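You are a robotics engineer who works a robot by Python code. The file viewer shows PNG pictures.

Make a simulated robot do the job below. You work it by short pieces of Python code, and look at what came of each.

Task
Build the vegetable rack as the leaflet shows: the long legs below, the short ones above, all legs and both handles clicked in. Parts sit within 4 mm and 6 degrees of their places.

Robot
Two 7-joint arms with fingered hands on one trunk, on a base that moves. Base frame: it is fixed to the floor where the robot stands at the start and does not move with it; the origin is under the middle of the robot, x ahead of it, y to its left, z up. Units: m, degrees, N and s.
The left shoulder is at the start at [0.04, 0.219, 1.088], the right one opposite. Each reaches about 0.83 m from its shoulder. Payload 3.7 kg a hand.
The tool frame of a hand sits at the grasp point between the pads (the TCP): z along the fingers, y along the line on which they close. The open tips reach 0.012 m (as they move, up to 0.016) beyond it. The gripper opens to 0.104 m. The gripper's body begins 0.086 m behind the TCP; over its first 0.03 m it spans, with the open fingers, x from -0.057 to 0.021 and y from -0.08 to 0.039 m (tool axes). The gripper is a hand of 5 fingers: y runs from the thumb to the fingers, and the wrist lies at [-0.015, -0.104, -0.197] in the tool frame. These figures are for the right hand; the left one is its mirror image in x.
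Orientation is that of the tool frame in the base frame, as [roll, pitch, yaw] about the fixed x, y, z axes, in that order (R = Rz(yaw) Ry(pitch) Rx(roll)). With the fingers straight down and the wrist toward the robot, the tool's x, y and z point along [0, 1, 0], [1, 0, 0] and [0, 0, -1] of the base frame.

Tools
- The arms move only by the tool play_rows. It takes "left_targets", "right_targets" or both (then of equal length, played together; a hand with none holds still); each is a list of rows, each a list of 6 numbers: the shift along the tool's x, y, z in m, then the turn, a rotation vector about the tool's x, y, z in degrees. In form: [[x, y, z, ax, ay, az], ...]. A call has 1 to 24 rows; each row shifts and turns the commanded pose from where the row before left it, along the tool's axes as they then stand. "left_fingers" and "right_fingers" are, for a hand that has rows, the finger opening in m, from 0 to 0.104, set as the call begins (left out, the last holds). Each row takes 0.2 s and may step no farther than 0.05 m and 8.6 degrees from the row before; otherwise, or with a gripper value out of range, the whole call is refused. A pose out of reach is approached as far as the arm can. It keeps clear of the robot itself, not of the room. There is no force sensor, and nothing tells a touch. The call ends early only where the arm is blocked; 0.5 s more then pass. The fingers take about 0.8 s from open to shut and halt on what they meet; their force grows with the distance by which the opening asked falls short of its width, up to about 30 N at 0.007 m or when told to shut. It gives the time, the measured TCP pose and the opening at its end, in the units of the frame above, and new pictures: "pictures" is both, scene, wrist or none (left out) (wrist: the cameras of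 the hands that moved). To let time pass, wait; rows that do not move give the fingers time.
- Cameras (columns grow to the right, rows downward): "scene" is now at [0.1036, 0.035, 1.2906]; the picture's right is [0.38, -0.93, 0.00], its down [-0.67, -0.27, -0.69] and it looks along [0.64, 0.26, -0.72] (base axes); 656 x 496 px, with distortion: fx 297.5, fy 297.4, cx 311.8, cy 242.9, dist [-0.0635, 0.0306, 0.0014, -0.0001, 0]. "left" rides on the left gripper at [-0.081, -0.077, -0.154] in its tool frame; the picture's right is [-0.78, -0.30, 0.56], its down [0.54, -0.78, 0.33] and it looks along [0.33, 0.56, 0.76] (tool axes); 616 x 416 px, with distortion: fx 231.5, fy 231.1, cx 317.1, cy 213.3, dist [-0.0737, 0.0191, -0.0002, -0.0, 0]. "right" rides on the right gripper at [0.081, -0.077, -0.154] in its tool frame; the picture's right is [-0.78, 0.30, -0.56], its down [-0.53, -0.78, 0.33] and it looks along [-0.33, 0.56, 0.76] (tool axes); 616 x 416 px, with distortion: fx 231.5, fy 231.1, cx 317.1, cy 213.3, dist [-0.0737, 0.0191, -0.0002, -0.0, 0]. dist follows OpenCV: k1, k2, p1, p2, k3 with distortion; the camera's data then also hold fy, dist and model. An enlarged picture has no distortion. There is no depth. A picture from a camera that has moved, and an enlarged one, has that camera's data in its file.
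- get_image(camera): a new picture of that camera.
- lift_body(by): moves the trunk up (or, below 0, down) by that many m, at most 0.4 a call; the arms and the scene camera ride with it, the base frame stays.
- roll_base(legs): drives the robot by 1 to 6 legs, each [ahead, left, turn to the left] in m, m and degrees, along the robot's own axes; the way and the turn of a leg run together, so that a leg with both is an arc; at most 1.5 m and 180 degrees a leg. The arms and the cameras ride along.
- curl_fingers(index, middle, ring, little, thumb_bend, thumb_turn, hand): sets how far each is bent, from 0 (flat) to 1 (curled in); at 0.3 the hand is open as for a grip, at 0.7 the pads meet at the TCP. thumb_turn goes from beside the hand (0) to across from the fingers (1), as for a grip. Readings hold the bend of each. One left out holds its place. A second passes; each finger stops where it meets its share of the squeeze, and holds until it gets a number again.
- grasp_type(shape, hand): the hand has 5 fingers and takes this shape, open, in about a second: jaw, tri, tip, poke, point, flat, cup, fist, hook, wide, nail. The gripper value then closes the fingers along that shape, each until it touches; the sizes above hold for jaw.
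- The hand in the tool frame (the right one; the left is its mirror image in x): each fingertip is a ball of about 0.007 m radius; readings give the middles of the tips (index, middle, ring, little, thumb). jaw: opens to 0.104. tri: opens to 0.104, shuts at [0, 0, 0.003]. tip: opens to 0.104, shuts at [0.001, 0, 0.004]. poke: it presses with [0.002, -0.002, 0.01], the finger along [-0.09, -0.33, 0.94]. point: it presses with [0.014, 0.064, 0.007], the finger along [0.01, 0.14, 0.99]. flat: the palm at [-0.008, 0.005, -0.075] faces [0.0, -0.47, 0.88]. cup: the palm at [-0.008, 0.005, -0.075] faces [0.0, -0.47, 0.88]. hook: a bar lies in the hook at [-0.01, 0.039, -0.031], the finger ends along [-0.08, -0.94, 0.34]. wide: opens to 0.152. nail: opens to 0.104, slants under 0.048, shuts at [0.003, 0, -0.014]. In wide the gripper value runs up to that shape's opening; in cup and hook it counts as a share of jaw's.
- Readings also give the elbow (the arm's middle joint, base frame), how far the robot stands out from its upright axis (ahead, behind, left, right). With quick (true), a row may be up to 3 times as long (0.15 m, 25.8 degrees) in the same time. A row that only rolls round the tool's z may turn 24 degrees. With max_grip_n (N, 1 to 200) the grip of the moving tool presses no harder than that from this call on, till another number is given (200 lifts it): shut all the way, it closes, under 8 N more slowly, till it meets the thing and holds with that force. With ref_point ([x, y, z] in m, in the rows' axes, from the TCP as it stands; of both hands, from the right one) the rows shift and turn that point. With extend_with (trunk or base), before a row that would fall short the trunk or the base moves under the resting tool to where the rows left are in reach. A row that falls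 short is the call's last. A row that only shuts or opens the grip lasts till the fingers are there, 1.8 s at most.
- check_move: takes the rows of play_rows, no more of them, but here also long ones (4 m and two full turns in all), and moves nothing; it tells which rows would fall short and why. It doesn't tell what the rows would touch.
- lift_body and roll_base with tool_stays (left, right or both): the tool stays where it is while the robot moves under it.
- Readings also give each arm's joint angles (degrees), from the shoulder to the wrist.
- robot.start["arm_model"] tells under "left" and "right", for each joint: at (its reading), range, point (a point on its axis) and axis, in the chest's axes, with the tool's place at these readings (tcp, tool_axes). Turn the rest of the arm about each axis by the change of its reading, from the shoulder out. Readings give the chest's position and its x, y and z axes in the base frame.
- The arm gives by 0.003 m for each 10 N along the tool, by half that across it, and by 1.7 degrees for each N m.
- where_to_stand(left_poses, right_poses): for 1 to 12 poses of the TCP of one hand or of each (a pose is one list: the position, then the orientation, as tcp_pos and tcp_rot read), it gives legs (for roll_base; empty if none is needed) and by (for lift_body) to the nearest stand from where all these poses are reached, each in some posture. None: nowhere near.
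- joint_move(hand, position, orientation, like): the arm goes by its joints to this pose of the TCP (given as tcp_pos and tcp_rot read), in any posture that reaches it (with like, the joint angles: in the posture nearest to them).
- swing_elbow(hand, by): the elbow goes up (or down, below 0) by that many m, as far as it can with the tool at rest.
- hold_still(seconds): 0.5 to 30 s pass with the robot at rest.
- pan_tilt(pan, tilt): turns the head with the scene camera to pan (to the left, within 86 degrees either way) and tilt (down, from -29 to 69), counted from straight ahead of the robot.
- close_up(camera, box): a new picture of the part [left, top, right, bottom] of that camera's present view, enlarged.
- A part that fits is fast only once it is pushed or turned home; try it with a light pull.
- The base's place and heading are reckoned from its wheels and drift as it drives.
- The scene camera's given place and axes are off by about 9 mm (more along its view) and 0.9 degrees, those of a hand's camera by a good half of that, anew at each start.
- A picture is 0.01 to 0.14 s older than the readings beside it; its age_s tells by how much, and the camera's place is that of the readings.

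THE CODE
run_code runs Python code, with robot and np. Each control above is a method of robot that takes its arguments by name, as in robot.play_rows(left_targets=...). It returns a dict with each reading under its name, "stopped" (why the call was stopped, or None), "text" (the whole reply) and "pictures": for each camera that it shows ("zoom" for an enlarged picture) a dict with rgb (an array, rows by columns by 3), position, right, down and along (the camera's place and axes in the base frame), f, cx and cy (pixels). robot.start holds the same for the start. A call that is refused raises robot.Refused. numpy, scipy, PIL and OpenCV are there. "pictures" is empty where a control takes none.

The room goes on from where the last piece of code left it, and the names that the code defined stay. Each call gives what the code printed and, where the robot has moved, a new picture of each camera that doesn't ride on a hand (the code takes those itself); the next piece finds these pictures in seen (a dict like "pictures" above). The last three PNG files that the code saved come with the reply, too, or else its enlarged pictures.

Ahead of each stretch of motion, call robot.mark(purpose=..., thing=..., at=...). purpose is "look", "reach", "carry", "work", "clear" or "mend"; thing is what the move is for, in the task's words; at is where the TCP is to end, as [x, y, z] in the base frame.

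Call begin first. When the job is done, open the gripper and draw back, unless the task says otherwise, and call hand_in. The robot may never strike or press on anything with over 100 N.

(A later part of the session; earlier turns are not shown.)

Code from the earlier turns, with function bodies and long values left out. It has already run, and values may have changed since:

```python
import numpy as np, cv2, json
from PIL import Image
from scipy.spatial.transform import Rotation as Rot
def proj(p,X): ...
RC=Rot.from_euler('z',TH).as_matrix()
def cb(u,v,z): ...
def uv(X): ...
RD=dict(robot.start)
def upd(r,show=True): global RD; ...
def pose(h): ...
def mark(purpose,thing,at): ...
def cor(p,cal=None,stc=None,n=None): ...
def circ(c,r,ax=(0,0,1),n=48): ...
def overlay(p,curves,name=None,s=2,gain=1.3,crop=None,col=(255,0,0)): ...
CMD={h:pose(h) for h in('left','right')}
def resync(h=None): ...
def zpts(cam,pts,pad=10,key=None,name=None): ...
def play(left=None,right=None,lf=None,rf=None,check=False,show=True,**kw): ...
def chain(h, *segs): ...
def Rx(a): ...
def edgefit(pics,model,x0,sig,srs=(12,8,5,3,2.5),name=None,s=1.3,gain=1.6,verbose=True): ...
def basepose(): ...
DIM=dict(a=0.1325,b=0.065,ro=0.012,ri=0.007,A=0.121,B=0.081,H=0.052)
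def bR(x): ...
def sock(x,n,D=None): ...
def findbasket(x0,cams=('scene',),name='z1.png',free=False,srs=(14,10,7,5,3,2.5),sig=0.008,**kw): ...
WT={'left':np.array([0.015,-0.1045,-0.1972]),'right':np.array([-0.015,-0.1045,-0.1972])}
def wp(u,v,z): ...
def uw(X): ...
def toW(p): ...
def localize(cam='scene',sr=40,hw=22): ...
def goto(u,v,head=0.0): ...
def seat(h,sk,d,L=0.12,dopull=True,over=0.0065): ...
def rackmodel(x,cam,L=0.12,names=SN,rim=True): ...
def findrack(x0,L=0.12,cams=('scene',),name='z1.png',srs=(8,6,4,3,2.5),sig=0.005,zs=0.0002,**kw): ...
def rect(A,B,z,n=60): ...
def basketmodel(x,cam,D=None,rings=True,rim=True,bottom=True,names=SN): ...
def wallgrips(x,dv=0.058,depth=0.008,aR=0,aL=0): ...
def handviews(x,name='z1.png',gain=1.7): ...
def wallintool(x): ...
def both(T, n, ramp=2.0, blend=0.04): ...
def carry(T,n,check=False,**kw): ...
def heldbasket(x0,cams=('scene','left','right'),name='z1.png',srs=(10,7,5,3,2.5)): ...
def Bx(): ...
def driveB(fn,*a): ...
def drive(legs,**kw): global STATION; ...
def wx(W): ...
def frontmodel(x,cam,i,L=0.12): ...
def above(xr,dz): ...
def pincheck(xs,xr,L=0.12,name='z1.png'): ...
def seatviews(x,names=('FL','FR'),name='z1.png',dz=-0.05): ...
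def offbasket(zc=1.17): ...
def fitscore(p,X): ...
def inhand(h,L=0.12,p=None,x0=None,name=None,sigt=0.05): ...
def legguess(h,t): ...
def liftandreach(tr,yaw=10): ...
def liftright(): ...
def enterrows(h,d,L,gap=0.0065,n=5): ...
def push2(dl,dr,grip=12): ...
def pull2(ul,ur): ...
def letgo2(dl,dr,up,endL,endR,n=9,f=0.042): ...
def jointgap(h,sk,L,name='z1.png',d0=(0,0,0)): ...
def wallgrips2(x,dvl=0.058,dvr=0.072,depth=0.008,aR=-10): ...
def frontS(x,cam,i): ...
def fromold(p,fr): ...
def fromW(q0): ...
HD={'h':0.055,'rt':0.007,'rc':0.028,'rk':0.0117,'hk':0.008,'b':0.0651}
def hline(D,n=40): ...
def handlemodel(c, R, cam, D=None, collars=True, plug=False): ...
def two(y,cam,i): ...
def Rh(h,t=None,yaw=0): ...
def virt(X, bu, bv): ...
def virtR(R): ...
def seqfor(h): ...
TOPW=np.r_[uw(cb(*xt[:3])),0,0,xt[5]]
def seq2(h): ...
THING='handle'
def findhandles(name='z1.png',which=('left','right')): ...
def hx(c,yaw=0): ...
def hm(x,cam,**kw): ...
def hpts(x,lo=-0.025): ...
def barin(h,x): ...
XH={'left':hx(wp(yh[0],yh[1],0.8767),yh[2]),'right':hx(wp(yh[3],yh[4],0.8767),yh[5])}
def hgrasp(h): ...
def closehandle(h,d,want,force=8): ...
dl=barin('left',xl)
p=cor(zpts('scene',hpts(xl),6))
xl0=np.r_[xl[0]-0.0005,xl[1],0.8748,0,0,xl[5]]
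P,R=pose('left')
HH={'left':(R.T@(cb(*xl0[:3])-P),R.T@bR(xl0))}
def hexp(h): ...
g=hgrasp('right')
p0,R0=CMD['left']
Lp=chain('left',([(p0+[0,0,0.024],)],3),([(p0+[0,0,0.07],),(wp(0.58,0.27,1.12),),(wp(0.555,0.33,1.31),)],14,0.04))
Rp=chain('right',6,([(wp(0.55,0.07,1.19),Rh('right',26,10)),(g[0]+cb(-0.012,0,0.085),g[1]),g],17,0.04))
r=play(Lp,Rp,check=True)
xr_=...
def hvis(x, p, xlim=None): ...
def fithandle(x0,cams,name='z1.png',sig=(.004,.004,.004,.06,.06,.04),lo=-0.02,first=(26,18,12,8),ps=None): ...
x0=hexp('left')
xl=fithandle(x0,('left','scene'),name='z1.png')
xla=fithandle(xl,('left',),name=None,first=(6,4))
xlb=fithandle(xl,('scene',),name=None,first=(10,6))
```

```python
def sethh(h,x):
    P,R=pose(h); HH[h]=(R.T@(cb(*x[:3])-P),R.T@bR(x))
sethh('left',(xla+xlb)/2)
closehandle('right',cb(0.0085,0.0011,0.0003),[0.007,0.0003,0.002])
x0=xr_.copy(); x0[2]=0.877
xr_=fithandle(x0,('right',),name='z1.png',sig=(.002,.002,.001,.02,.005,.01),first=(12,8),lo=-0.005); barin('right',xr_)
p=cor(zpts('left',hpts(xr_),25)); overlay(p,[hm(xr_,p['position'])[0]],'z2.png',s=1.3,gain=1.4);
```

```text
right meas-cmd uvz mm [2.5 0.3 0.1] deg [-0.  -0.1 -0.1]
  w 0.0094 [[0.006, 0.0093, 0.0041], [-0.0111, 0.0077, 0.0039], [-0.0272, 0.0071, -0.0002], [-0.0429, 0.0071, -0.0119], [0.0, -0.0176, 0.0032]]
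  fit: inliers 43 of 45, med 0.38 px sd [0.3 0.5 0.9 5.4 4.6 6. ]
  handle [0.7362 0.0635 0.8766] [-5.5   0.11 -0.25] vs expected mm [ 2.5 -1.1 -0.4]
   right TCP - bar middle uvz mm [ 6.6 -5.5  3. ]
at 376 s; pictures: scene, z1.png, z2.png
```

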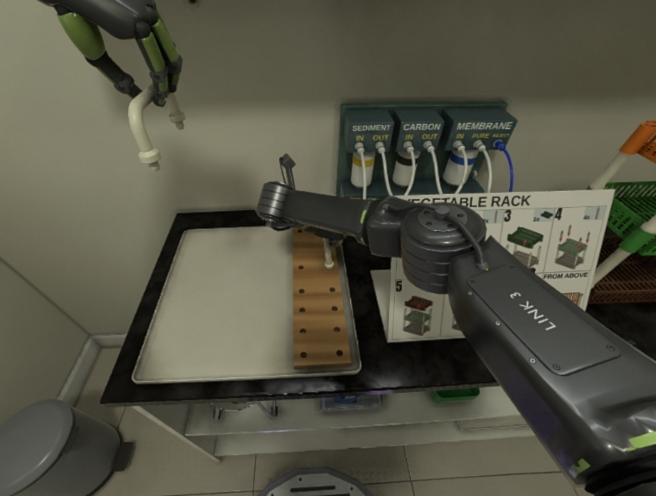

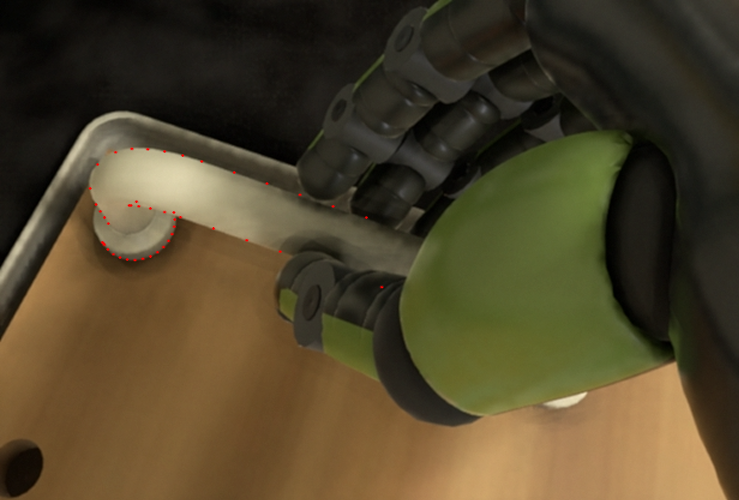

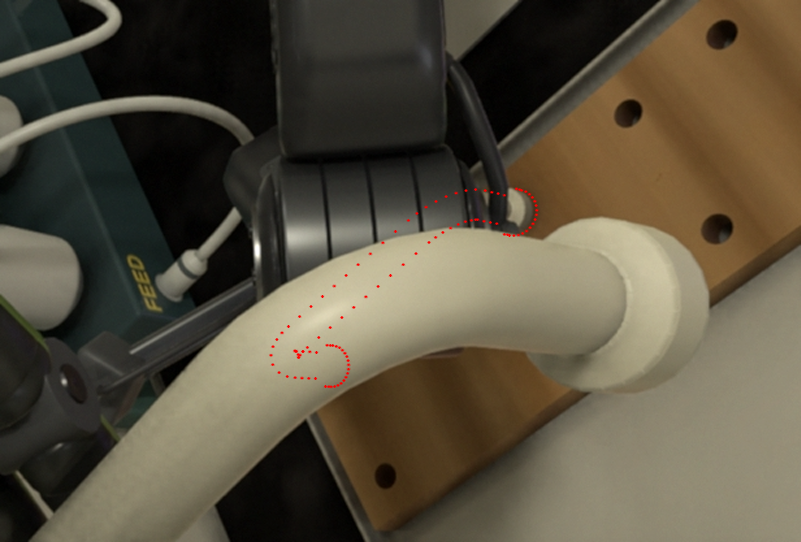

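```python
sethh('right',xr_)
p0,R0=CMD['right']; b=uw(basepose()[0]); R1=RC@Rx(4)@RC.T@R0
Rp=chain('right',([(p0+cb(0,-0.002,0.004),),(p0+cb(0,-0.003,0.024),)],3,0.003),([(p0+cb(0,-0.003,0.07),),(wp(0.585,0.075,1.20),R1),(wp(0.56,b[1]-0.24,1.31),R1)],17,0.04))
r=play(right=Rp,check=True)
if 'every row' in r['text']:
    mark('carry',THING,wp(0.596,-0.739,1.263)); play(right=Rp)
    xr_=fithandle(hexp('right'),('right','scene'),name='z1.png'); barin('right',xr_); print(RD['right_fingertips'])
    xra=fithandle(xr_,('right',),name=None,first=(8,5)); xrb=fithandle(xr_,('scene',),name='z2.png',first=(12,8))
```

```text
every row is in reach
right fingertips at the last pose, as now bent (base frame): [[0.618, 0.005, 1.309], [0.603, 0.004, 1.302], [0.586, 0.001, 1.297], [0.568, -0.003, 1.301], [0.607, 0.031, 1.309]]
t 380.8 base [0.0617, 0.1396, 12.2] chest z 1.2267
  left uvz [0.5922 0.2991 1.3107] rot [ 18.1   0.1 -89.9] w 0.0081 q [104  39 -56  78 109 -96 -46] elb [0.38 0.53 1.3 ]
  right uvz [ 0.5994 -0.1183  1.3107] rot [ 28.1   3.9 -89.9] w 0.0057 q [ 146   32 -119   93  -86  104  -35] elb [ 0.3  -0.24  1.45]
   right meas-cmd uvz mm [ 2.1 -1.5  0.7] deg [-0.12 -0.07  0.07]
  fit: inliers 112 of 140, med 0.48 px sd [0.2 0.1 0.1 3.2 1.8 1.1]
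  handle [ 0.589  -0.114   1.2538] [-0.36  4.13 -2.35] vs expected mm [-3.7  0.2  0.3]
   right TCP - bar middle uvz mm [ 6.4 -4.6  2.4]
[[0.0069, 0.008, 0.0039], [-0.0106, 0.0085, 0.0041], [-0.0279, 0.0059, -0.0003], [-0.0426, 0.0071, -0.0122], [-0.0002, -0.0154, 0.0028]]
  fit: inliers 44 of 53, med 0.48 px sd [ 0.3  0.2  0.9  5.5 13.8  3.8]
  handle [ 0.5885 -0.114   1.2537] [ 0.09  4.22 -2.28] vs expected mm [-0.5 -0.1 -0. ]
  fit: inliers 83 of 90, med 0.48 px sd [0.9 0.5 0.4 4.7 1.9 1.9]
  handle [ 0.5885 -0.1137  1.254 ] [-0.75  4.17 -2.27] vs expected mm [-0.5  0.2  0.3]
at 381 s; pictures: scene, z1.png, z2.png
```

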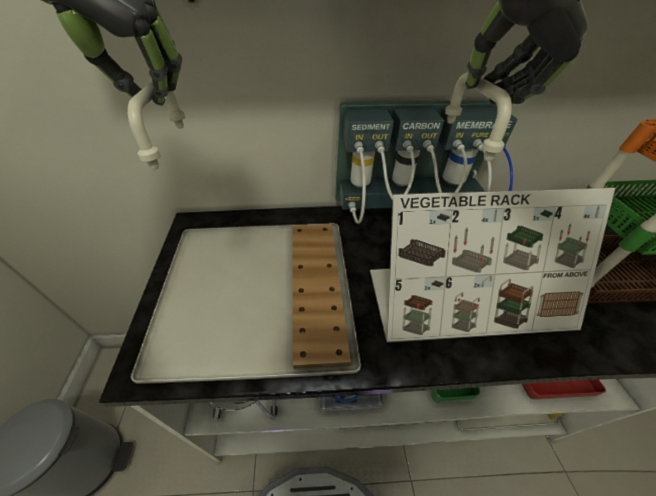

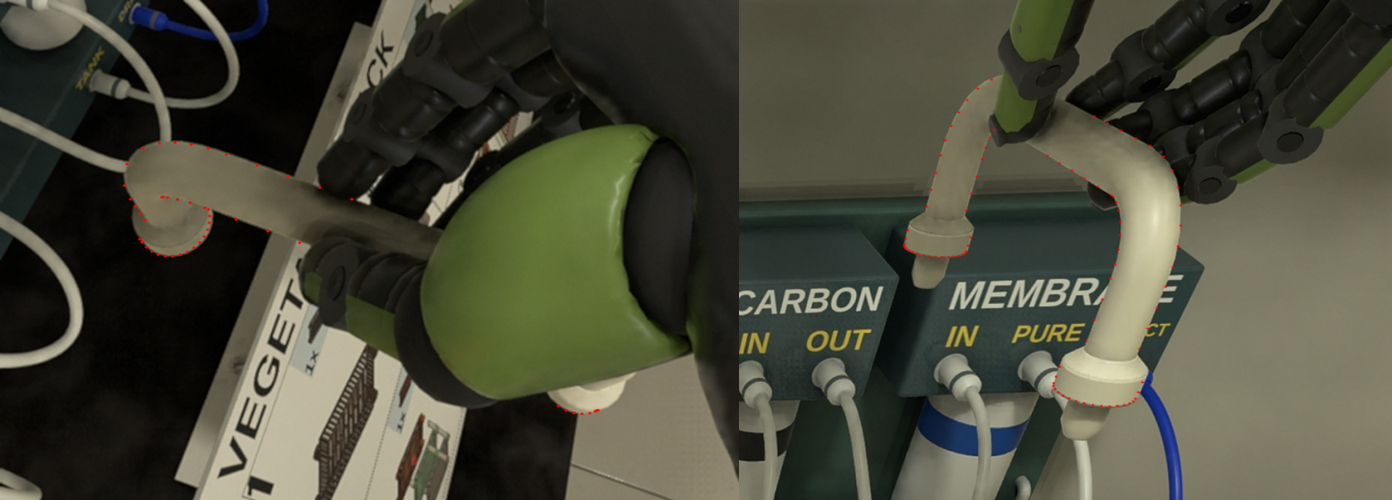

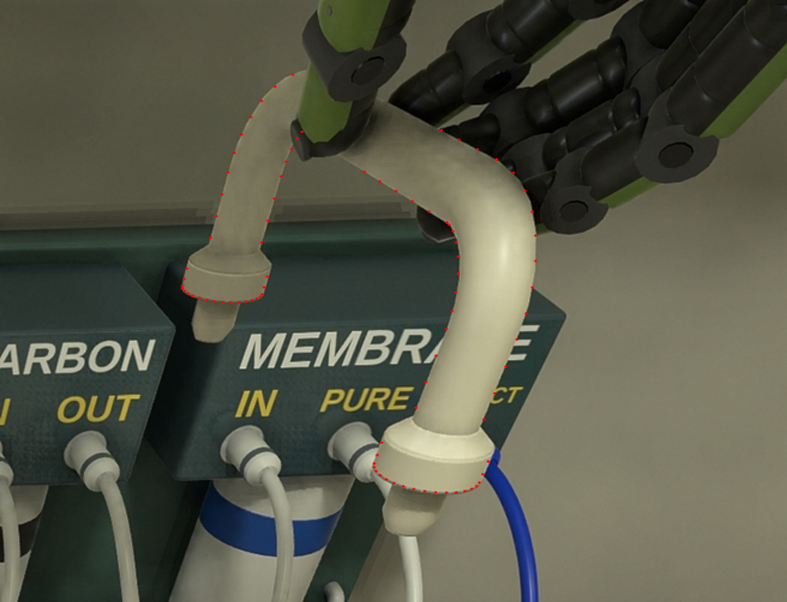

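```python
sethh('right',xr_)
goto(0.045,-0.525); upd(robot.pan_tilt(pan=-10,tilt=40),False); resync()
try: localize(sr=55)
except Exception as e: print('localize',e)
xt=findbasket(wx(TOPW),name='z1.png'); print(uw(cb(*xt[:3])),TOPW)
xl=fithandle(hexp('left'),('left','scene'),name='z2.png',first=(12,8)); xr_=fithandle(hexp('right'),('right','scene'),name='z3.png',first=(12,8))
```

```text
t 384.7 base [0.1999, -0.53, 11.6] chest z 1.2258
  left uvz [ 0.5849 -0.396   1.3114] rot [ 18.1   0.3 -90.5] w 0.008 q [104  39 -56  78 109 -96 -46] elb [ 0.37 -0.16  1.3 ]
  right uvz [ 0.5868 -0.8156  1.3111] rot [ 28.1   4.1 -90.7] w 0.0049 q [ 146   32 -119   93  -86  104  -35] elb [ 0.28 -0.93  1.45]
  base world [ 0.0452 -0.5325] station 20
localize: 65 features, med 0.17 px; TH 11.64 OFF [ 0.0451 -0.0262] base in world [ 0.0468 -0.5259] heading 0.2
  fit: inliers 234 of 282, med 0.26 px sd [0.2 0.1 0.1 0.1 0.1 1. ]
  basket [ 0.627  -0.6424  1.206 ] [-0.   -0.   -0.36]
[ 0.5881 -0.6077  1.206 ] [ 0.5881 -0.6078  1.206   0.      0.     -0.006 ]
  fit: inliers 89 of 141, med 0.52 px sd [0.1 0.1 0.1 3.5 1.7 1.4]
  handle [ 0.5858 -0.3866  1.258 ] [-3.78  4.12  4.99] vs expected mm [-4.1 -0.  -0.2]
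  fit: inliers 116 of 140, med 0.43 px sd [0.2 0.1 0.1 3.  1.7 1.1]
  handle [ 0.5861 -0.8025  1.2533] [-2.51  4.08 -2.24] vs expected mm [ 2.  -1.9 -1.3]
at 386 s; pictures: scene, z1.png, z2.png, z3.png
```

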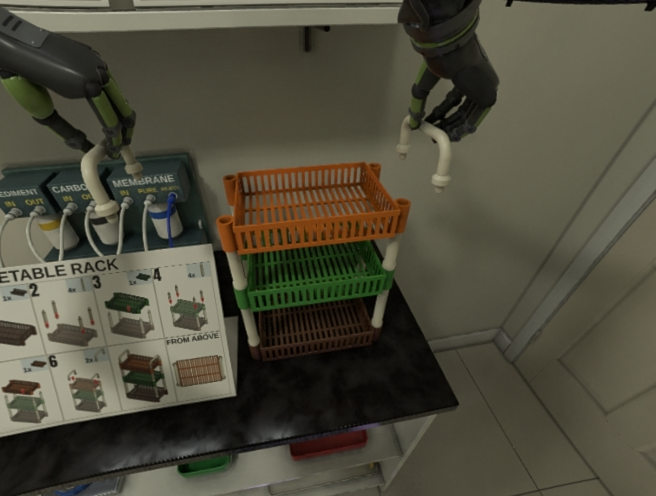

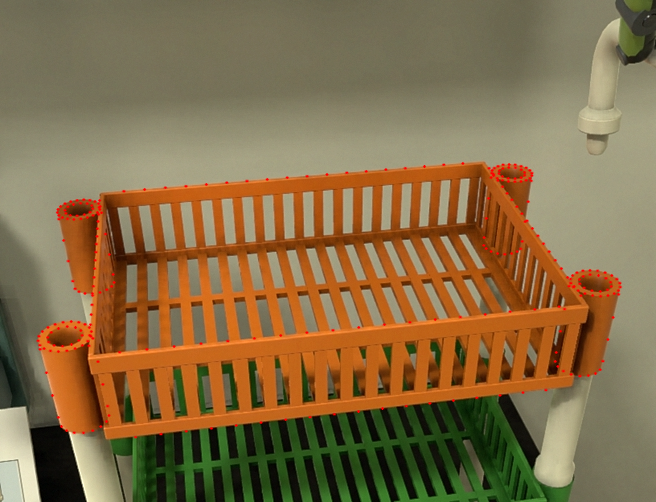

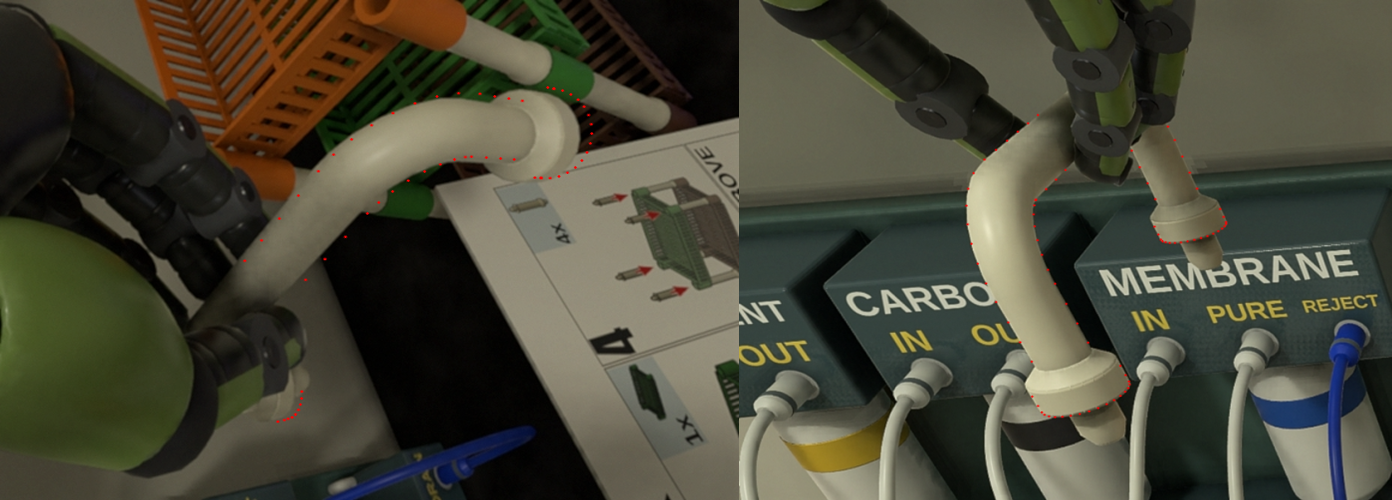

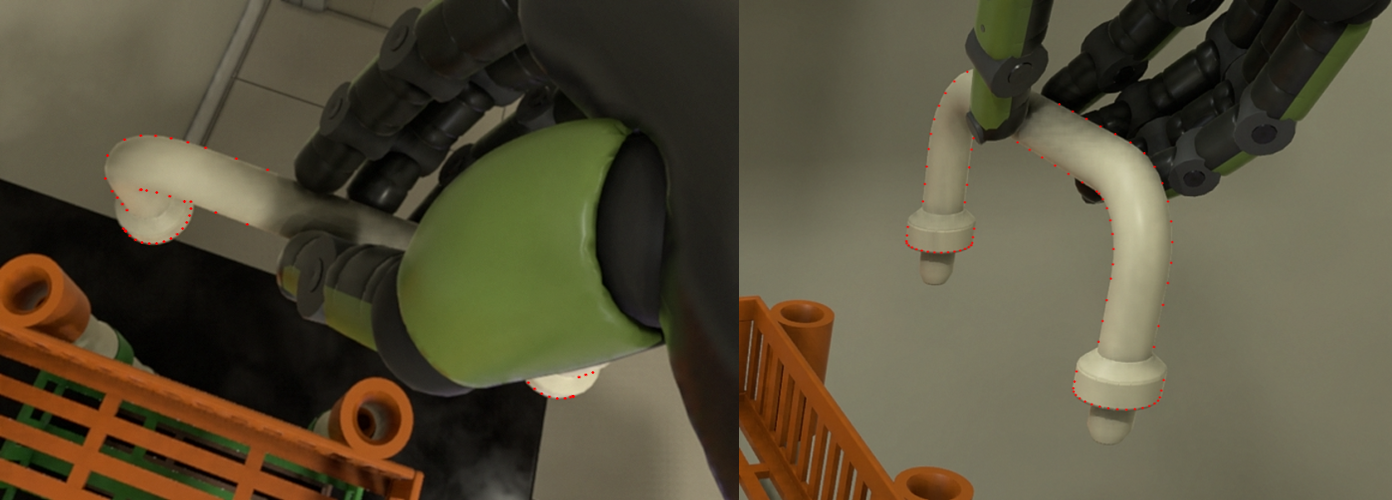

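```python
xla=fithandle(xl,('left',),name=None,first=(10,6)); xlb=fithandle(xl,('scene',),name=None,first=(8,5))
sethh('left',(xla+xlb)/2); sethh('right',xr_)
def htarget(h,xt,gap):
    s='L' if h=='left' else 'R'; c=(sock(xt,'F'+s)+sock(xt,'B'+s))/2+[0,0,gap]; return c,bR(np.r_[xt[:3],0,0,xt[5]])
def tcpfor(h,c,Rw):
    R=Rw@HH[h][1].T; return c-R@HH[h][0],R
HL=tcpfor('left',*htarget('left',xt,0.024)); HR=tcpfor('right',*htarget('right',xt,0.024))
for h,(P,R) in(('left',HL),('right',HR)):
    sg=-1 if h=='left' else 1
    print(h,np.round(uw(P),4),'cam',np.round(uw(P+R@[sg*0.085,-0.084,-0.163]),3),'wrist',np.round(uw(P+R@WT[h]),3),'z',np.round(uv(R[:,2]),2))
wl=chain('left',([(HL[0]+[0,0,0.016],HL[1]),HL],10,0.014)); wr=chain('right',([(HR[0]+[0,0,0.016],HR[1]),HR],10,0.014))
r=play(wl,wr,check=True)
```

```text
fit: inliers 52 of 58, med 0.25 px sd [0.3 0.3 0.8 5.5 6.8 3. ]
  handle [ 0.5882 -0.3875  1.259 ] [-3.84  4.29  4.56] vs expected mm [ 2.4 -0.9  1. ]
  fit: inliers 75 of 80, med 0.27 px sd [1.  0.5 0.5 4.9 2.  1.7]
  handle [ 0.5865 -0.3864  1.2577] [-4.03  4.09  4.98] vs expected mm [ 0.7  0.2 -0.3]
left [ 0.5881 -0.4801  1.2822] cam [ 0.455 -0.394  1.407] wrist [ 0.535 -0.385  1.478] z [ 0.38  0.04 -0.92]
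right [ 0.5916 -0.7438  1.2886] cam [ 0.575 -0.681  1.48 ] wrist [ 0.471 -0.662  1.458] z [ 0.53  0.11 -0.84]
every row is in reach
left fingertips at the last pose, as now bent (base frame): [[0.714, -0.385, 1.276], [0.73, -0.385, 1.282], [0.743, -0.378, 1.292], [0.752, -0.38, 1.309], [0.716, -0.362, 1.28]]
right fingertips at the last pose, as now bent (base frame): [[0.785, -0.641, 1.288], [0.771, -0.645, 1.279], [0.754, -0.645, 1.273], [0.737, -0.651, 1.276], [0.774, -0.62, 1.287]]
at 386 s; pictures: scene, 875_zoom.png, 877_zoom.png
```

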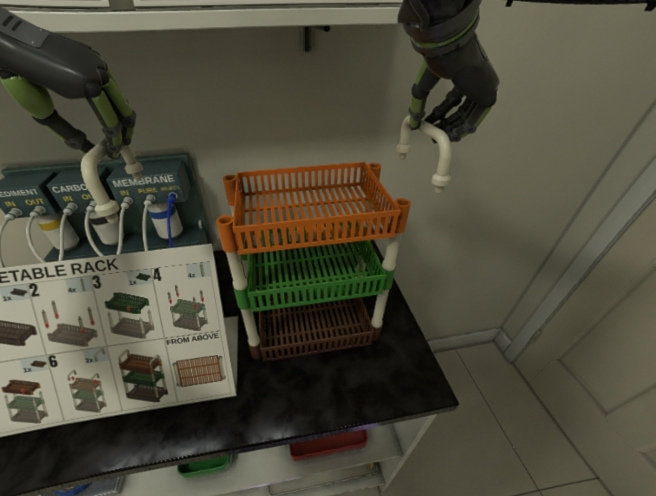

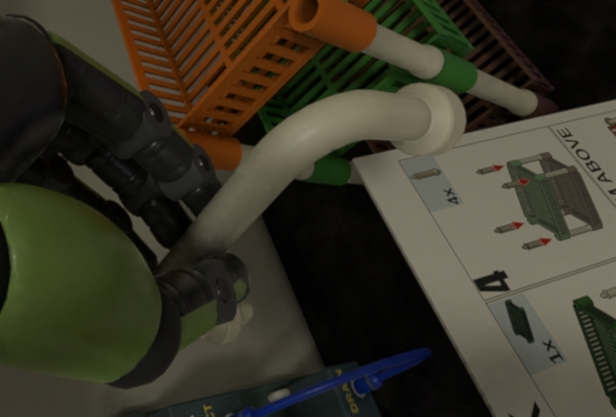

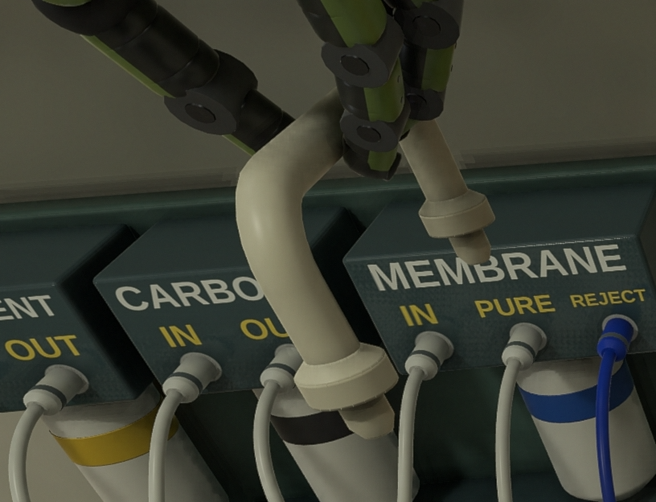

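```python
mark('carry',THING,HL[0])
play(wl,wr)
def hcheck(h,xt,name):
    x0=hexp(h); ps=[cor(zpts(c,hpts(x0,-0.04),4)) for c in (h,'scene')]
    x=fithandle(x0,None,name=None,first=(12,8),ps=ps); s='L' if h=='left' else 'R'; outs=[]; est=[]
    for p in ps:
        xa=fithandle(x,None,name=None,first=(10,6),ps=[p]); est.append(xa); cur=[hm(xa,p['position'])[0]]
        for n,sg in(('F'+s,-1),('B'+s,1)):
            sk=sock(xt,n); plug=cb(*xa[:3])+bR(xa)@[sg*HD['b'],0,-0.012]; cur.append(circ(sk,DIM['ro'],n=24))
            print('    ',p['cam'],n,'socket-plug uvz mm',np.round(uv(sk-plug)*1e3,1))
        outs.append(overlay(p,cur,s=1.3,gain=1.4)[:540])
    Image.fromarray(np.hstack(outs)).save(name); return x,est
xl,eL=hcheck('left',xt,'z1.png'); xr_,eR=hcheck('right',xt,'z2.png')
```

```text
t 388.8 base [0.1971, -0.5318, 11.8] chest z 1.2271
  left uvz [ 0.627  -0.5143  1.2807] rot [ 22.4   4.1 -94.9] w 0.0074 q [104  22 -61  73 100 -88 -46] elb [ 0.42 -0.24  1.31]
  right uvz [ 0.6326 -0.7791  1.2882] rot [ 32.3   6.3 -87.8] w 0.0058 q [ 141   29 -118   92  -89   98  -31] elb [ 0.31 -0.92  1.44]
   left meas-cmd uvz mm [-0.   0.5 -1.5] deg [-0.22 -0.19 -0.13]
   right meas-cmd uvz mm [ 2.1 -0.6 -0.4] deg [-0.04 -0.2   0.12]
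  fit: inliers 83 of 129, med 0.50 px sd [0.2 0.1 0.2 3.4 3.2 2. ]
  handle [ 0.6286 -0.5096  1.2304] [ 0.9   1.28 -0.72] vs expected mm [0.6 1.2 1.9]
  fit: inliers 53 of 57, med 0.26 px sd [0.4 0.3 0.9 5.7 7.6 2.7]
  handle [ 0.6299 -0.5112  1.2305] [-0.2   0.12 -0.89] vs expected mm [ 1.3 -1.6  0.1]
     left FL socket-plug uvz mm [ -2.1  -0.5 -12.6]
     left BL socket-plug uvz mm [ -2.    0.7 -12.4]
  fit: inliers 68 of 73, med 0.49 px sd [2.1 0.4 1.1 4.9 3.6 2. ]
  handle [ 0.6274 -0.5101  1.2294] [-0.31 -0.25 -0.52] vs expected mm [-1.2 -0.5 -1. ]
     scene FL socket-plug uvz mm [  0.4  -1.2 -11.1]
     scene BL socket-plug uvz mm [  0.4  -0.8 -11.7]
  fit: inliers 124 of 143, med 0.48 px sd [0.1 0.1 0.1 3.2 2.1 1.1]
  handle [ 0.6256 -0.7716  1.2297] [ 2.1   0.62 -0.13] vs expected mm [-2.8  2.8  0. ]
  fit: inliers 48 of 56, med 0.27 px sd [ 0.3  0.1  0.7  4.9 13.7  3.2]
  handle [ 0.6258 -0.7716  1.2294] [ 2.38  1.46 -0.31] vs expected mm [ 0.1 -0.  -0.3]
     right FR socket-plug uvz mm [  0.7  -2.5 -13. ]
     right BR socket-plug uvz mm [ 0.7 -2.7 -9.7]
  fit: inliers 81 of 88, med 0.27 px sd [1.3 0.6 0.6 5.  2.7 2.2]
  handle [ 0.6258 -0.7717  1.2296] [ 1.87  0.58 -0.04] vs expected mm [ 0.1 -0.1 -0. ]
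     scene FR socket-plug uvz mm [  0.5  -2.  -12.3]
     scene BR socket-plug uvz mm [  0.5  -2.8 -11. ]
at 389 s; pictures: scene, z1.png, z2.png
```

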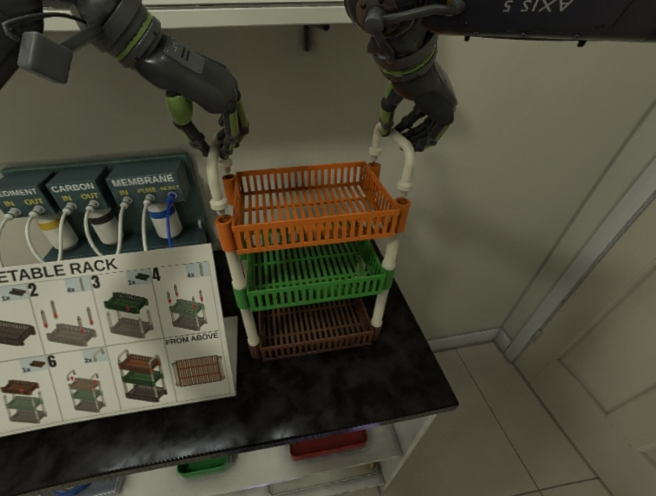

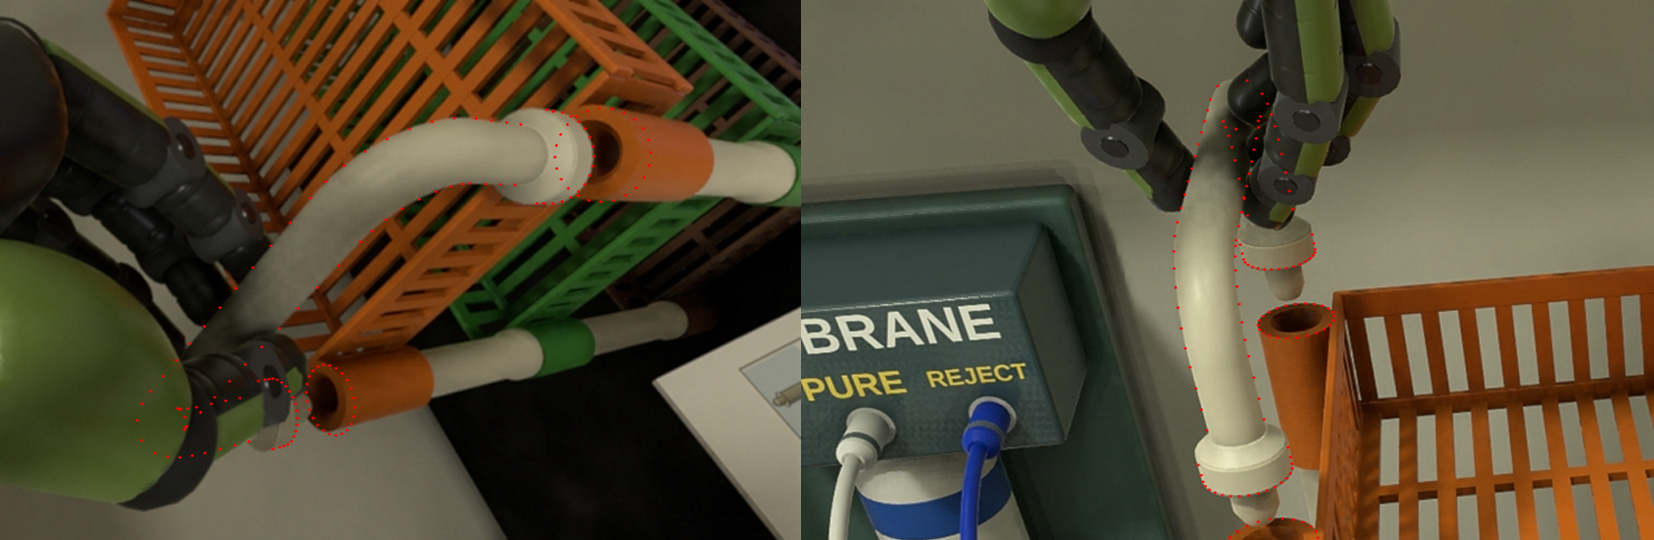

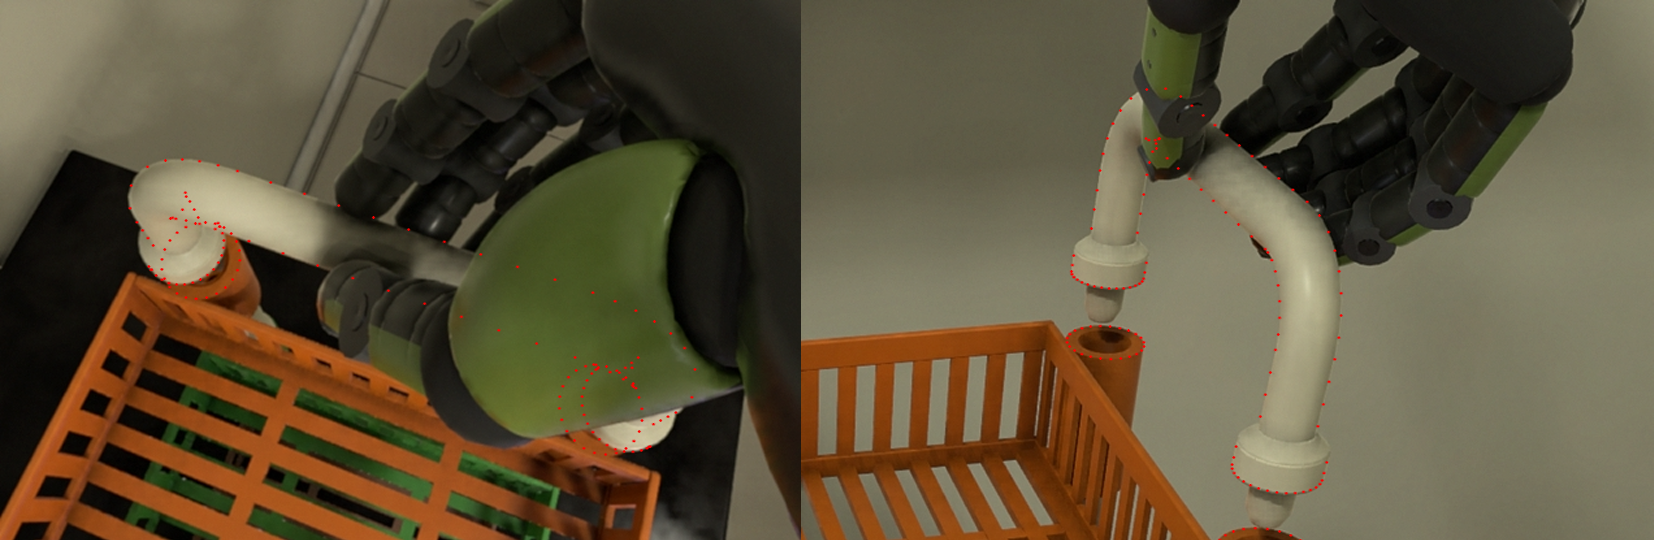

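```python
xt2=findbasket(xt,name='z3.png',srs=(8,5,3,2.5)); print(np.round((xt2-xt)*1e3,1))
def relfit(h,est,xt,name):
    s='L' if h=='left' else 'R'; p=cor(zpts(h,hpts(est[0],-0.06),4))
    xb=edgefit([p],lambda y,cam,i:basketmodel(y,cam,names=['F'+s,'B'+s]),xt,[.003,.003,.002,.001,.001,.003],srs=(10,7,5,3,2.5),name=name,s=1.3,gain=1.3)
    print(h,'basket shift',np.round((xb-xt)*1e3,1)); xa=est[0]
    for n,sg in(('F'+s,-1),('B'+s,1)):
        plug=cb(*xa[:3])+bR(xa)@[sg*HD['b'],0,-0.012]; print('    ',h,n,'socket-plug uvz mm',np.round(uv(sock(xb,n)-plug)*1e3,1))
relfit('left',eL,xt2,'z1.png'); relfit('right',eR,xt2,'z2.png')
```

```text
fit: inliers 232 of 282, med 0.25 px sd [0.2 0.1 0.1 0.1 0.1 1. ]
  basket [ 0.6271 -0.6422  1.206 ] [-0.   -0.   -0.34]
[ 0.1  0.2 -0.  -0.  -0.   0.4]
  fit: inliers 105 of 204, med 0.49 px sd [0.3 0.1 0.4 0.9 1.  1.3]
left basket shift [ 0.5 -2.2  1.7  0.2 -0.  -3.2]
     left FL socket-plug uvz mm [ -1.1  -2.3 -10.9]
     left BL socket-plug uvz mm [ -1.1  -1.5 -10.7]
  fit: inliers 47 of 168, med 0.71 px sd [0.3 0.1 0.7 1.  1.  1.7]
right basket shift [-0.6 -0.3  0.3 -0.1  0.  -1.9]
     right FR socket-plug uvz mm [ -0.   -2.5 -12.7]
     right BR socket-plug uvz mm [ 0.  -2.9 -9.4]
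at 389 s; pictures: z3.png, z1.png, z2.png
```

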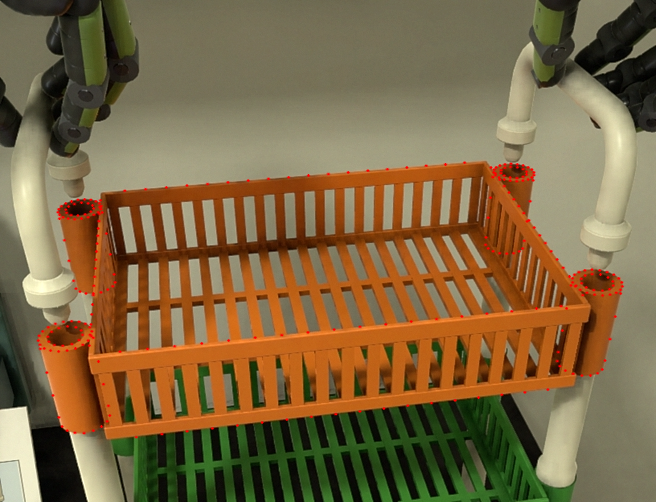

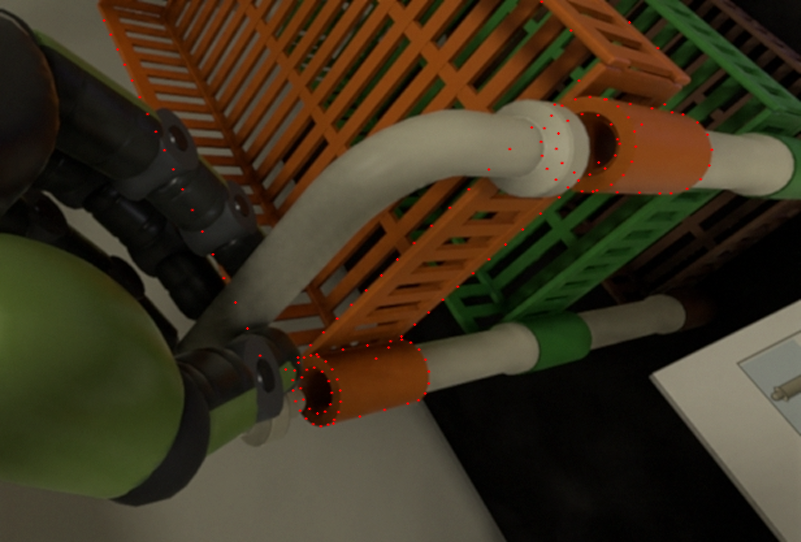

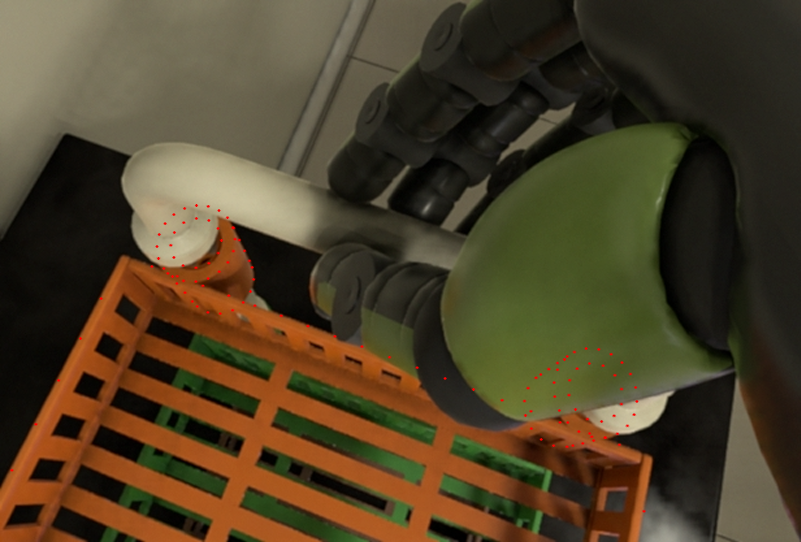

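```python
xt=xt2
def hmove(h,x,gaps,n=5):
    # rows that bring the measured handle x over its sockets, to these gaps
    p0,R0=CMD[h]; c0=cb(*x[:3]); Rm=bR(x); W=[]
    for g in gaps:
        c,Rw=htarget(h,xt,g); dR=Rw@Rm.T; W.append((c+dR@(p0-c0),dR@R0))
    return chain(h,(W,n,0.003))
xl=np.r_[0.6282,-0.5097,1.2293,np.radians([-0.3,-0.2,-0.65])]; xr_=np.r_[0.6258,-0.7717,1.2296,np.radians([2,0.65,-0.1])]
sethh('left',xl); sethh('right',xr_)
play(hmove('left',xl,(0.0185,0.007)),hmove('right',xr_,(0.0185,0.007)),show=False)
def hgaps(h,name,s=1.0):
    sd='L' if h=='left' else 'R'; x=fithandle(hexp(h),('scene',h),name=None,first=(12,8)); x=fithandle(x,('scene',),name=None,first=(8,5)); gs=[]; outs=[]
    for n,sg in(('F'+sd,-1),('B'+sd,1)):
        k=cb(*x[:3])+bR(x)@[sg*HD['b'],0,0]; print('    ',n,'collar-socket uvz mm',np.round(uv(k-sock(xt,n))*1e3,1)); gs.append(k[2]-sock(xt,n)[2])
        p=cor(zpts('scene',[sock(xt,n)+[0,0,0.022],sock(xt,n)-[0,0,0.018]],10)); outs.append(overlay(p,[],s=s,gain=1.3)[:,130:-130])
    im=np.hstack(outs)
    if name: Image.fromarray(im).save(name)
    return x,gs,im
xl,gl,i1=hgaps('left',None); xr_,gr,i2=hgaps('right',None); Image.fromarray(np.hstack([i1,i2])).save('z1.png')
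```

```text
left meas-cmd uvz mm [-0.1  1.2 -0.2] deg [ 0.09  0.04 -0.01]
   right meas-cmd uvz mm [ 2.2 -1.   0.4] deg [0.17 0.09 0.34]
  fit: inliers 74 of 125, med 0.76 px sd [0.2 0.1 0.2 3.1 2.7 2. ]
  handle [ 0.627  -0.5117  1.2141] [ 0.82  2.72 -0.21] vs expected mm [-0.6 -1.7 -0.2]
  fit: inliers 68 of 74, med 0.27 px sd [2.1 0.3 1.2 4.1 3.4 1.7]
  handle [ 0.6243 -0.512   1.2137] [ 0.16  0.91 -0.16] vs expected mm [-2.7 -0.3 -0.4]
     FL collar-socket uvz mm [-3.6 -1.3  8.8]
     BL collar-socket uvz mm [-3.6 -0.9  6.7]
  fit: inliers 119 of 142, med 0.46 px sd [0.1 0.1 0.1 3.1 1.9 1.1]
  handle [ 0.6251 -0.7733  1.214 ] [0.83 0.75 0.1 ] vs expected mm [-1.   0.4  0.2]
  fit: inliers 78 of 88, med 0.29 px sd [1.2 0.5 0.6 4.6 2.4 2.1]
  handle [ 0.6236 -0.7728  1.2147] [ 0.56  0.82 -0.03] vs expected mm [-1.5  0.5  0.7]
     FR collar-socket uvz mm [-2.7  0.4  9.7]
     BR collar-socket uvz mm [-2.7  1.1  7.8]
at 390 s; pictures: scene, z1.png
```

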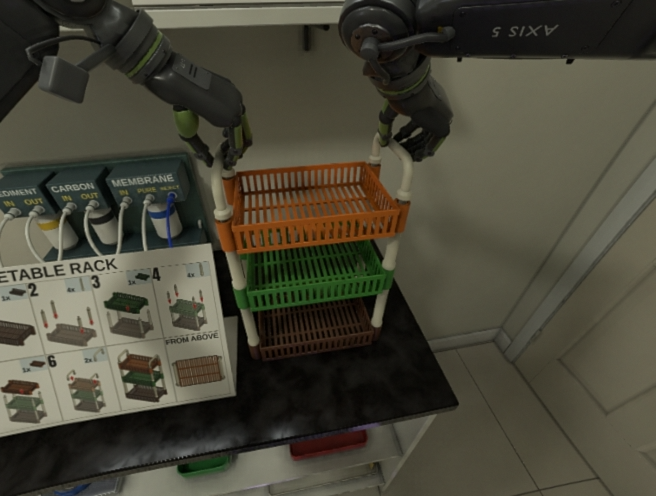

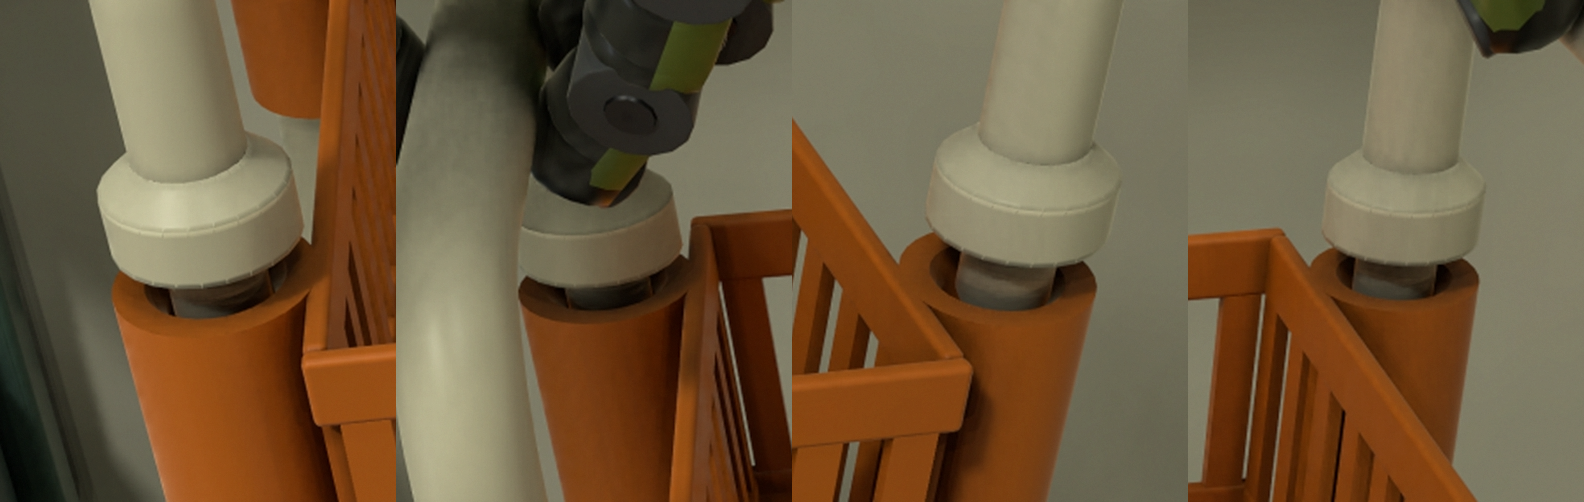

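```python
W={}
for h,d in(('left',0.0077+0.0085),('right',0.0085+0.0085)):
    p0,R0=CMD[h]; W[h]=[(p0-[0,0,d*f],R0) for f in(0.12,0.28,0.46,0.64,0.8,0.93,1.0)]
PRE={h:CMD[h] for h in W}
mark('work',THING,CMD['left'][0]-[0,0,0.0077])
play(**W,lf=0.0,rf=0.0,max_grip_n=16)
print(RD['left_fingertips'],RD['right_fingertips'])
def jointviews(h,s=1.0):
    sd='L' if h=='left' else 'R'
    return np.hstack([overlay(cor(zpts('scene',[sock(xt,n)+[0,0,0.022],sock(xt,n)-[0,0,0.018]],10)),[],s=s,gain=1.3)[:,130:-130] for n in('F'+sd,'B'+sd)])
J1=np.hstack([jointviews('left'),jointviews('right')]); Image.fromarray(J1).save('z1.png')
for h in('left','right'):
    x0=np.r_[uv(htarget(h,xt,0.001)[0]),0,0,xt[5]]; x=fithandle(x0,(h,'scene'),name='z2.png' if h=='left' else 'z3.png',first=(12,8)); barin(h,x)
```

```text
t 391.9 base [0.1971, -0.5318, 11.8] chest z 1.2243
  left uvz [ 0.6253 -0.5145  1.258 ] rot [ 22.6   4.2 -94.5] w 0.0054 q [101  24 -62  76  98 -85 -45] elb [ 0.42 -0.23  1.29]
  right uvz [ 0.6302 -0.7785  1.2651] rot [ 33.5   4.5 -87.9] w 0.0041 q [ 139   30 -120   96  -92   96  -27] elb [ 0.32 -0.92  1.43]
   left meas-cmd uvz mm [-1.7  1.8  8.3] deg [-0.36 -0.61 -0.06]
   right meas-cmd uvz mm [-0.2 -0.2  9.9] deg [ 0.24 -0.81  0.2 ]
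[[-0.0053, 0.0068, 0.0036], [0.0106, 0.008, 0.0042], [0.0271, 0.003, -0.0001], [0.0414, 0.0056, -0.0118], [-0.0005, -0.0139, 0.0029]] [[0.0058, 0.0071, 0.0036], [-0.0112, 0.0081, 0.0032], [-0.0274, 0.0041, -0.0006], [-0.0426, 0.0071, -0.0122], [0.0007, -0.0146, 0.0032]]
  fit: inliers 73 of 123, med 0.70 px sd [0.2 0.2 0.2 3.3 3.  2.3]
  handle [ 0.6262 -0.5116  1.2086] [0.43 1.5  0.2 ] vs expected mm [-1.6 -0.7  1.6]
   left TCP - bar middle uvz mm [-2.4 -2.5 -5.3]
  fit: inliers 98 of 140, med 0.48 px sd [0.2 0.1 0.2 3.6 2.  1.3]
  handle [ 0.6243 -0.7727  1.2073] [ 0.03  0.09 -0.44] vs expected mm [-2.   0.8  0.3]
   right TCP - bar middle uvz mm [ 5.8 -5.8  3.1]
at 392 s; pictures: scene, z1.png, z2.png, z3.png
```

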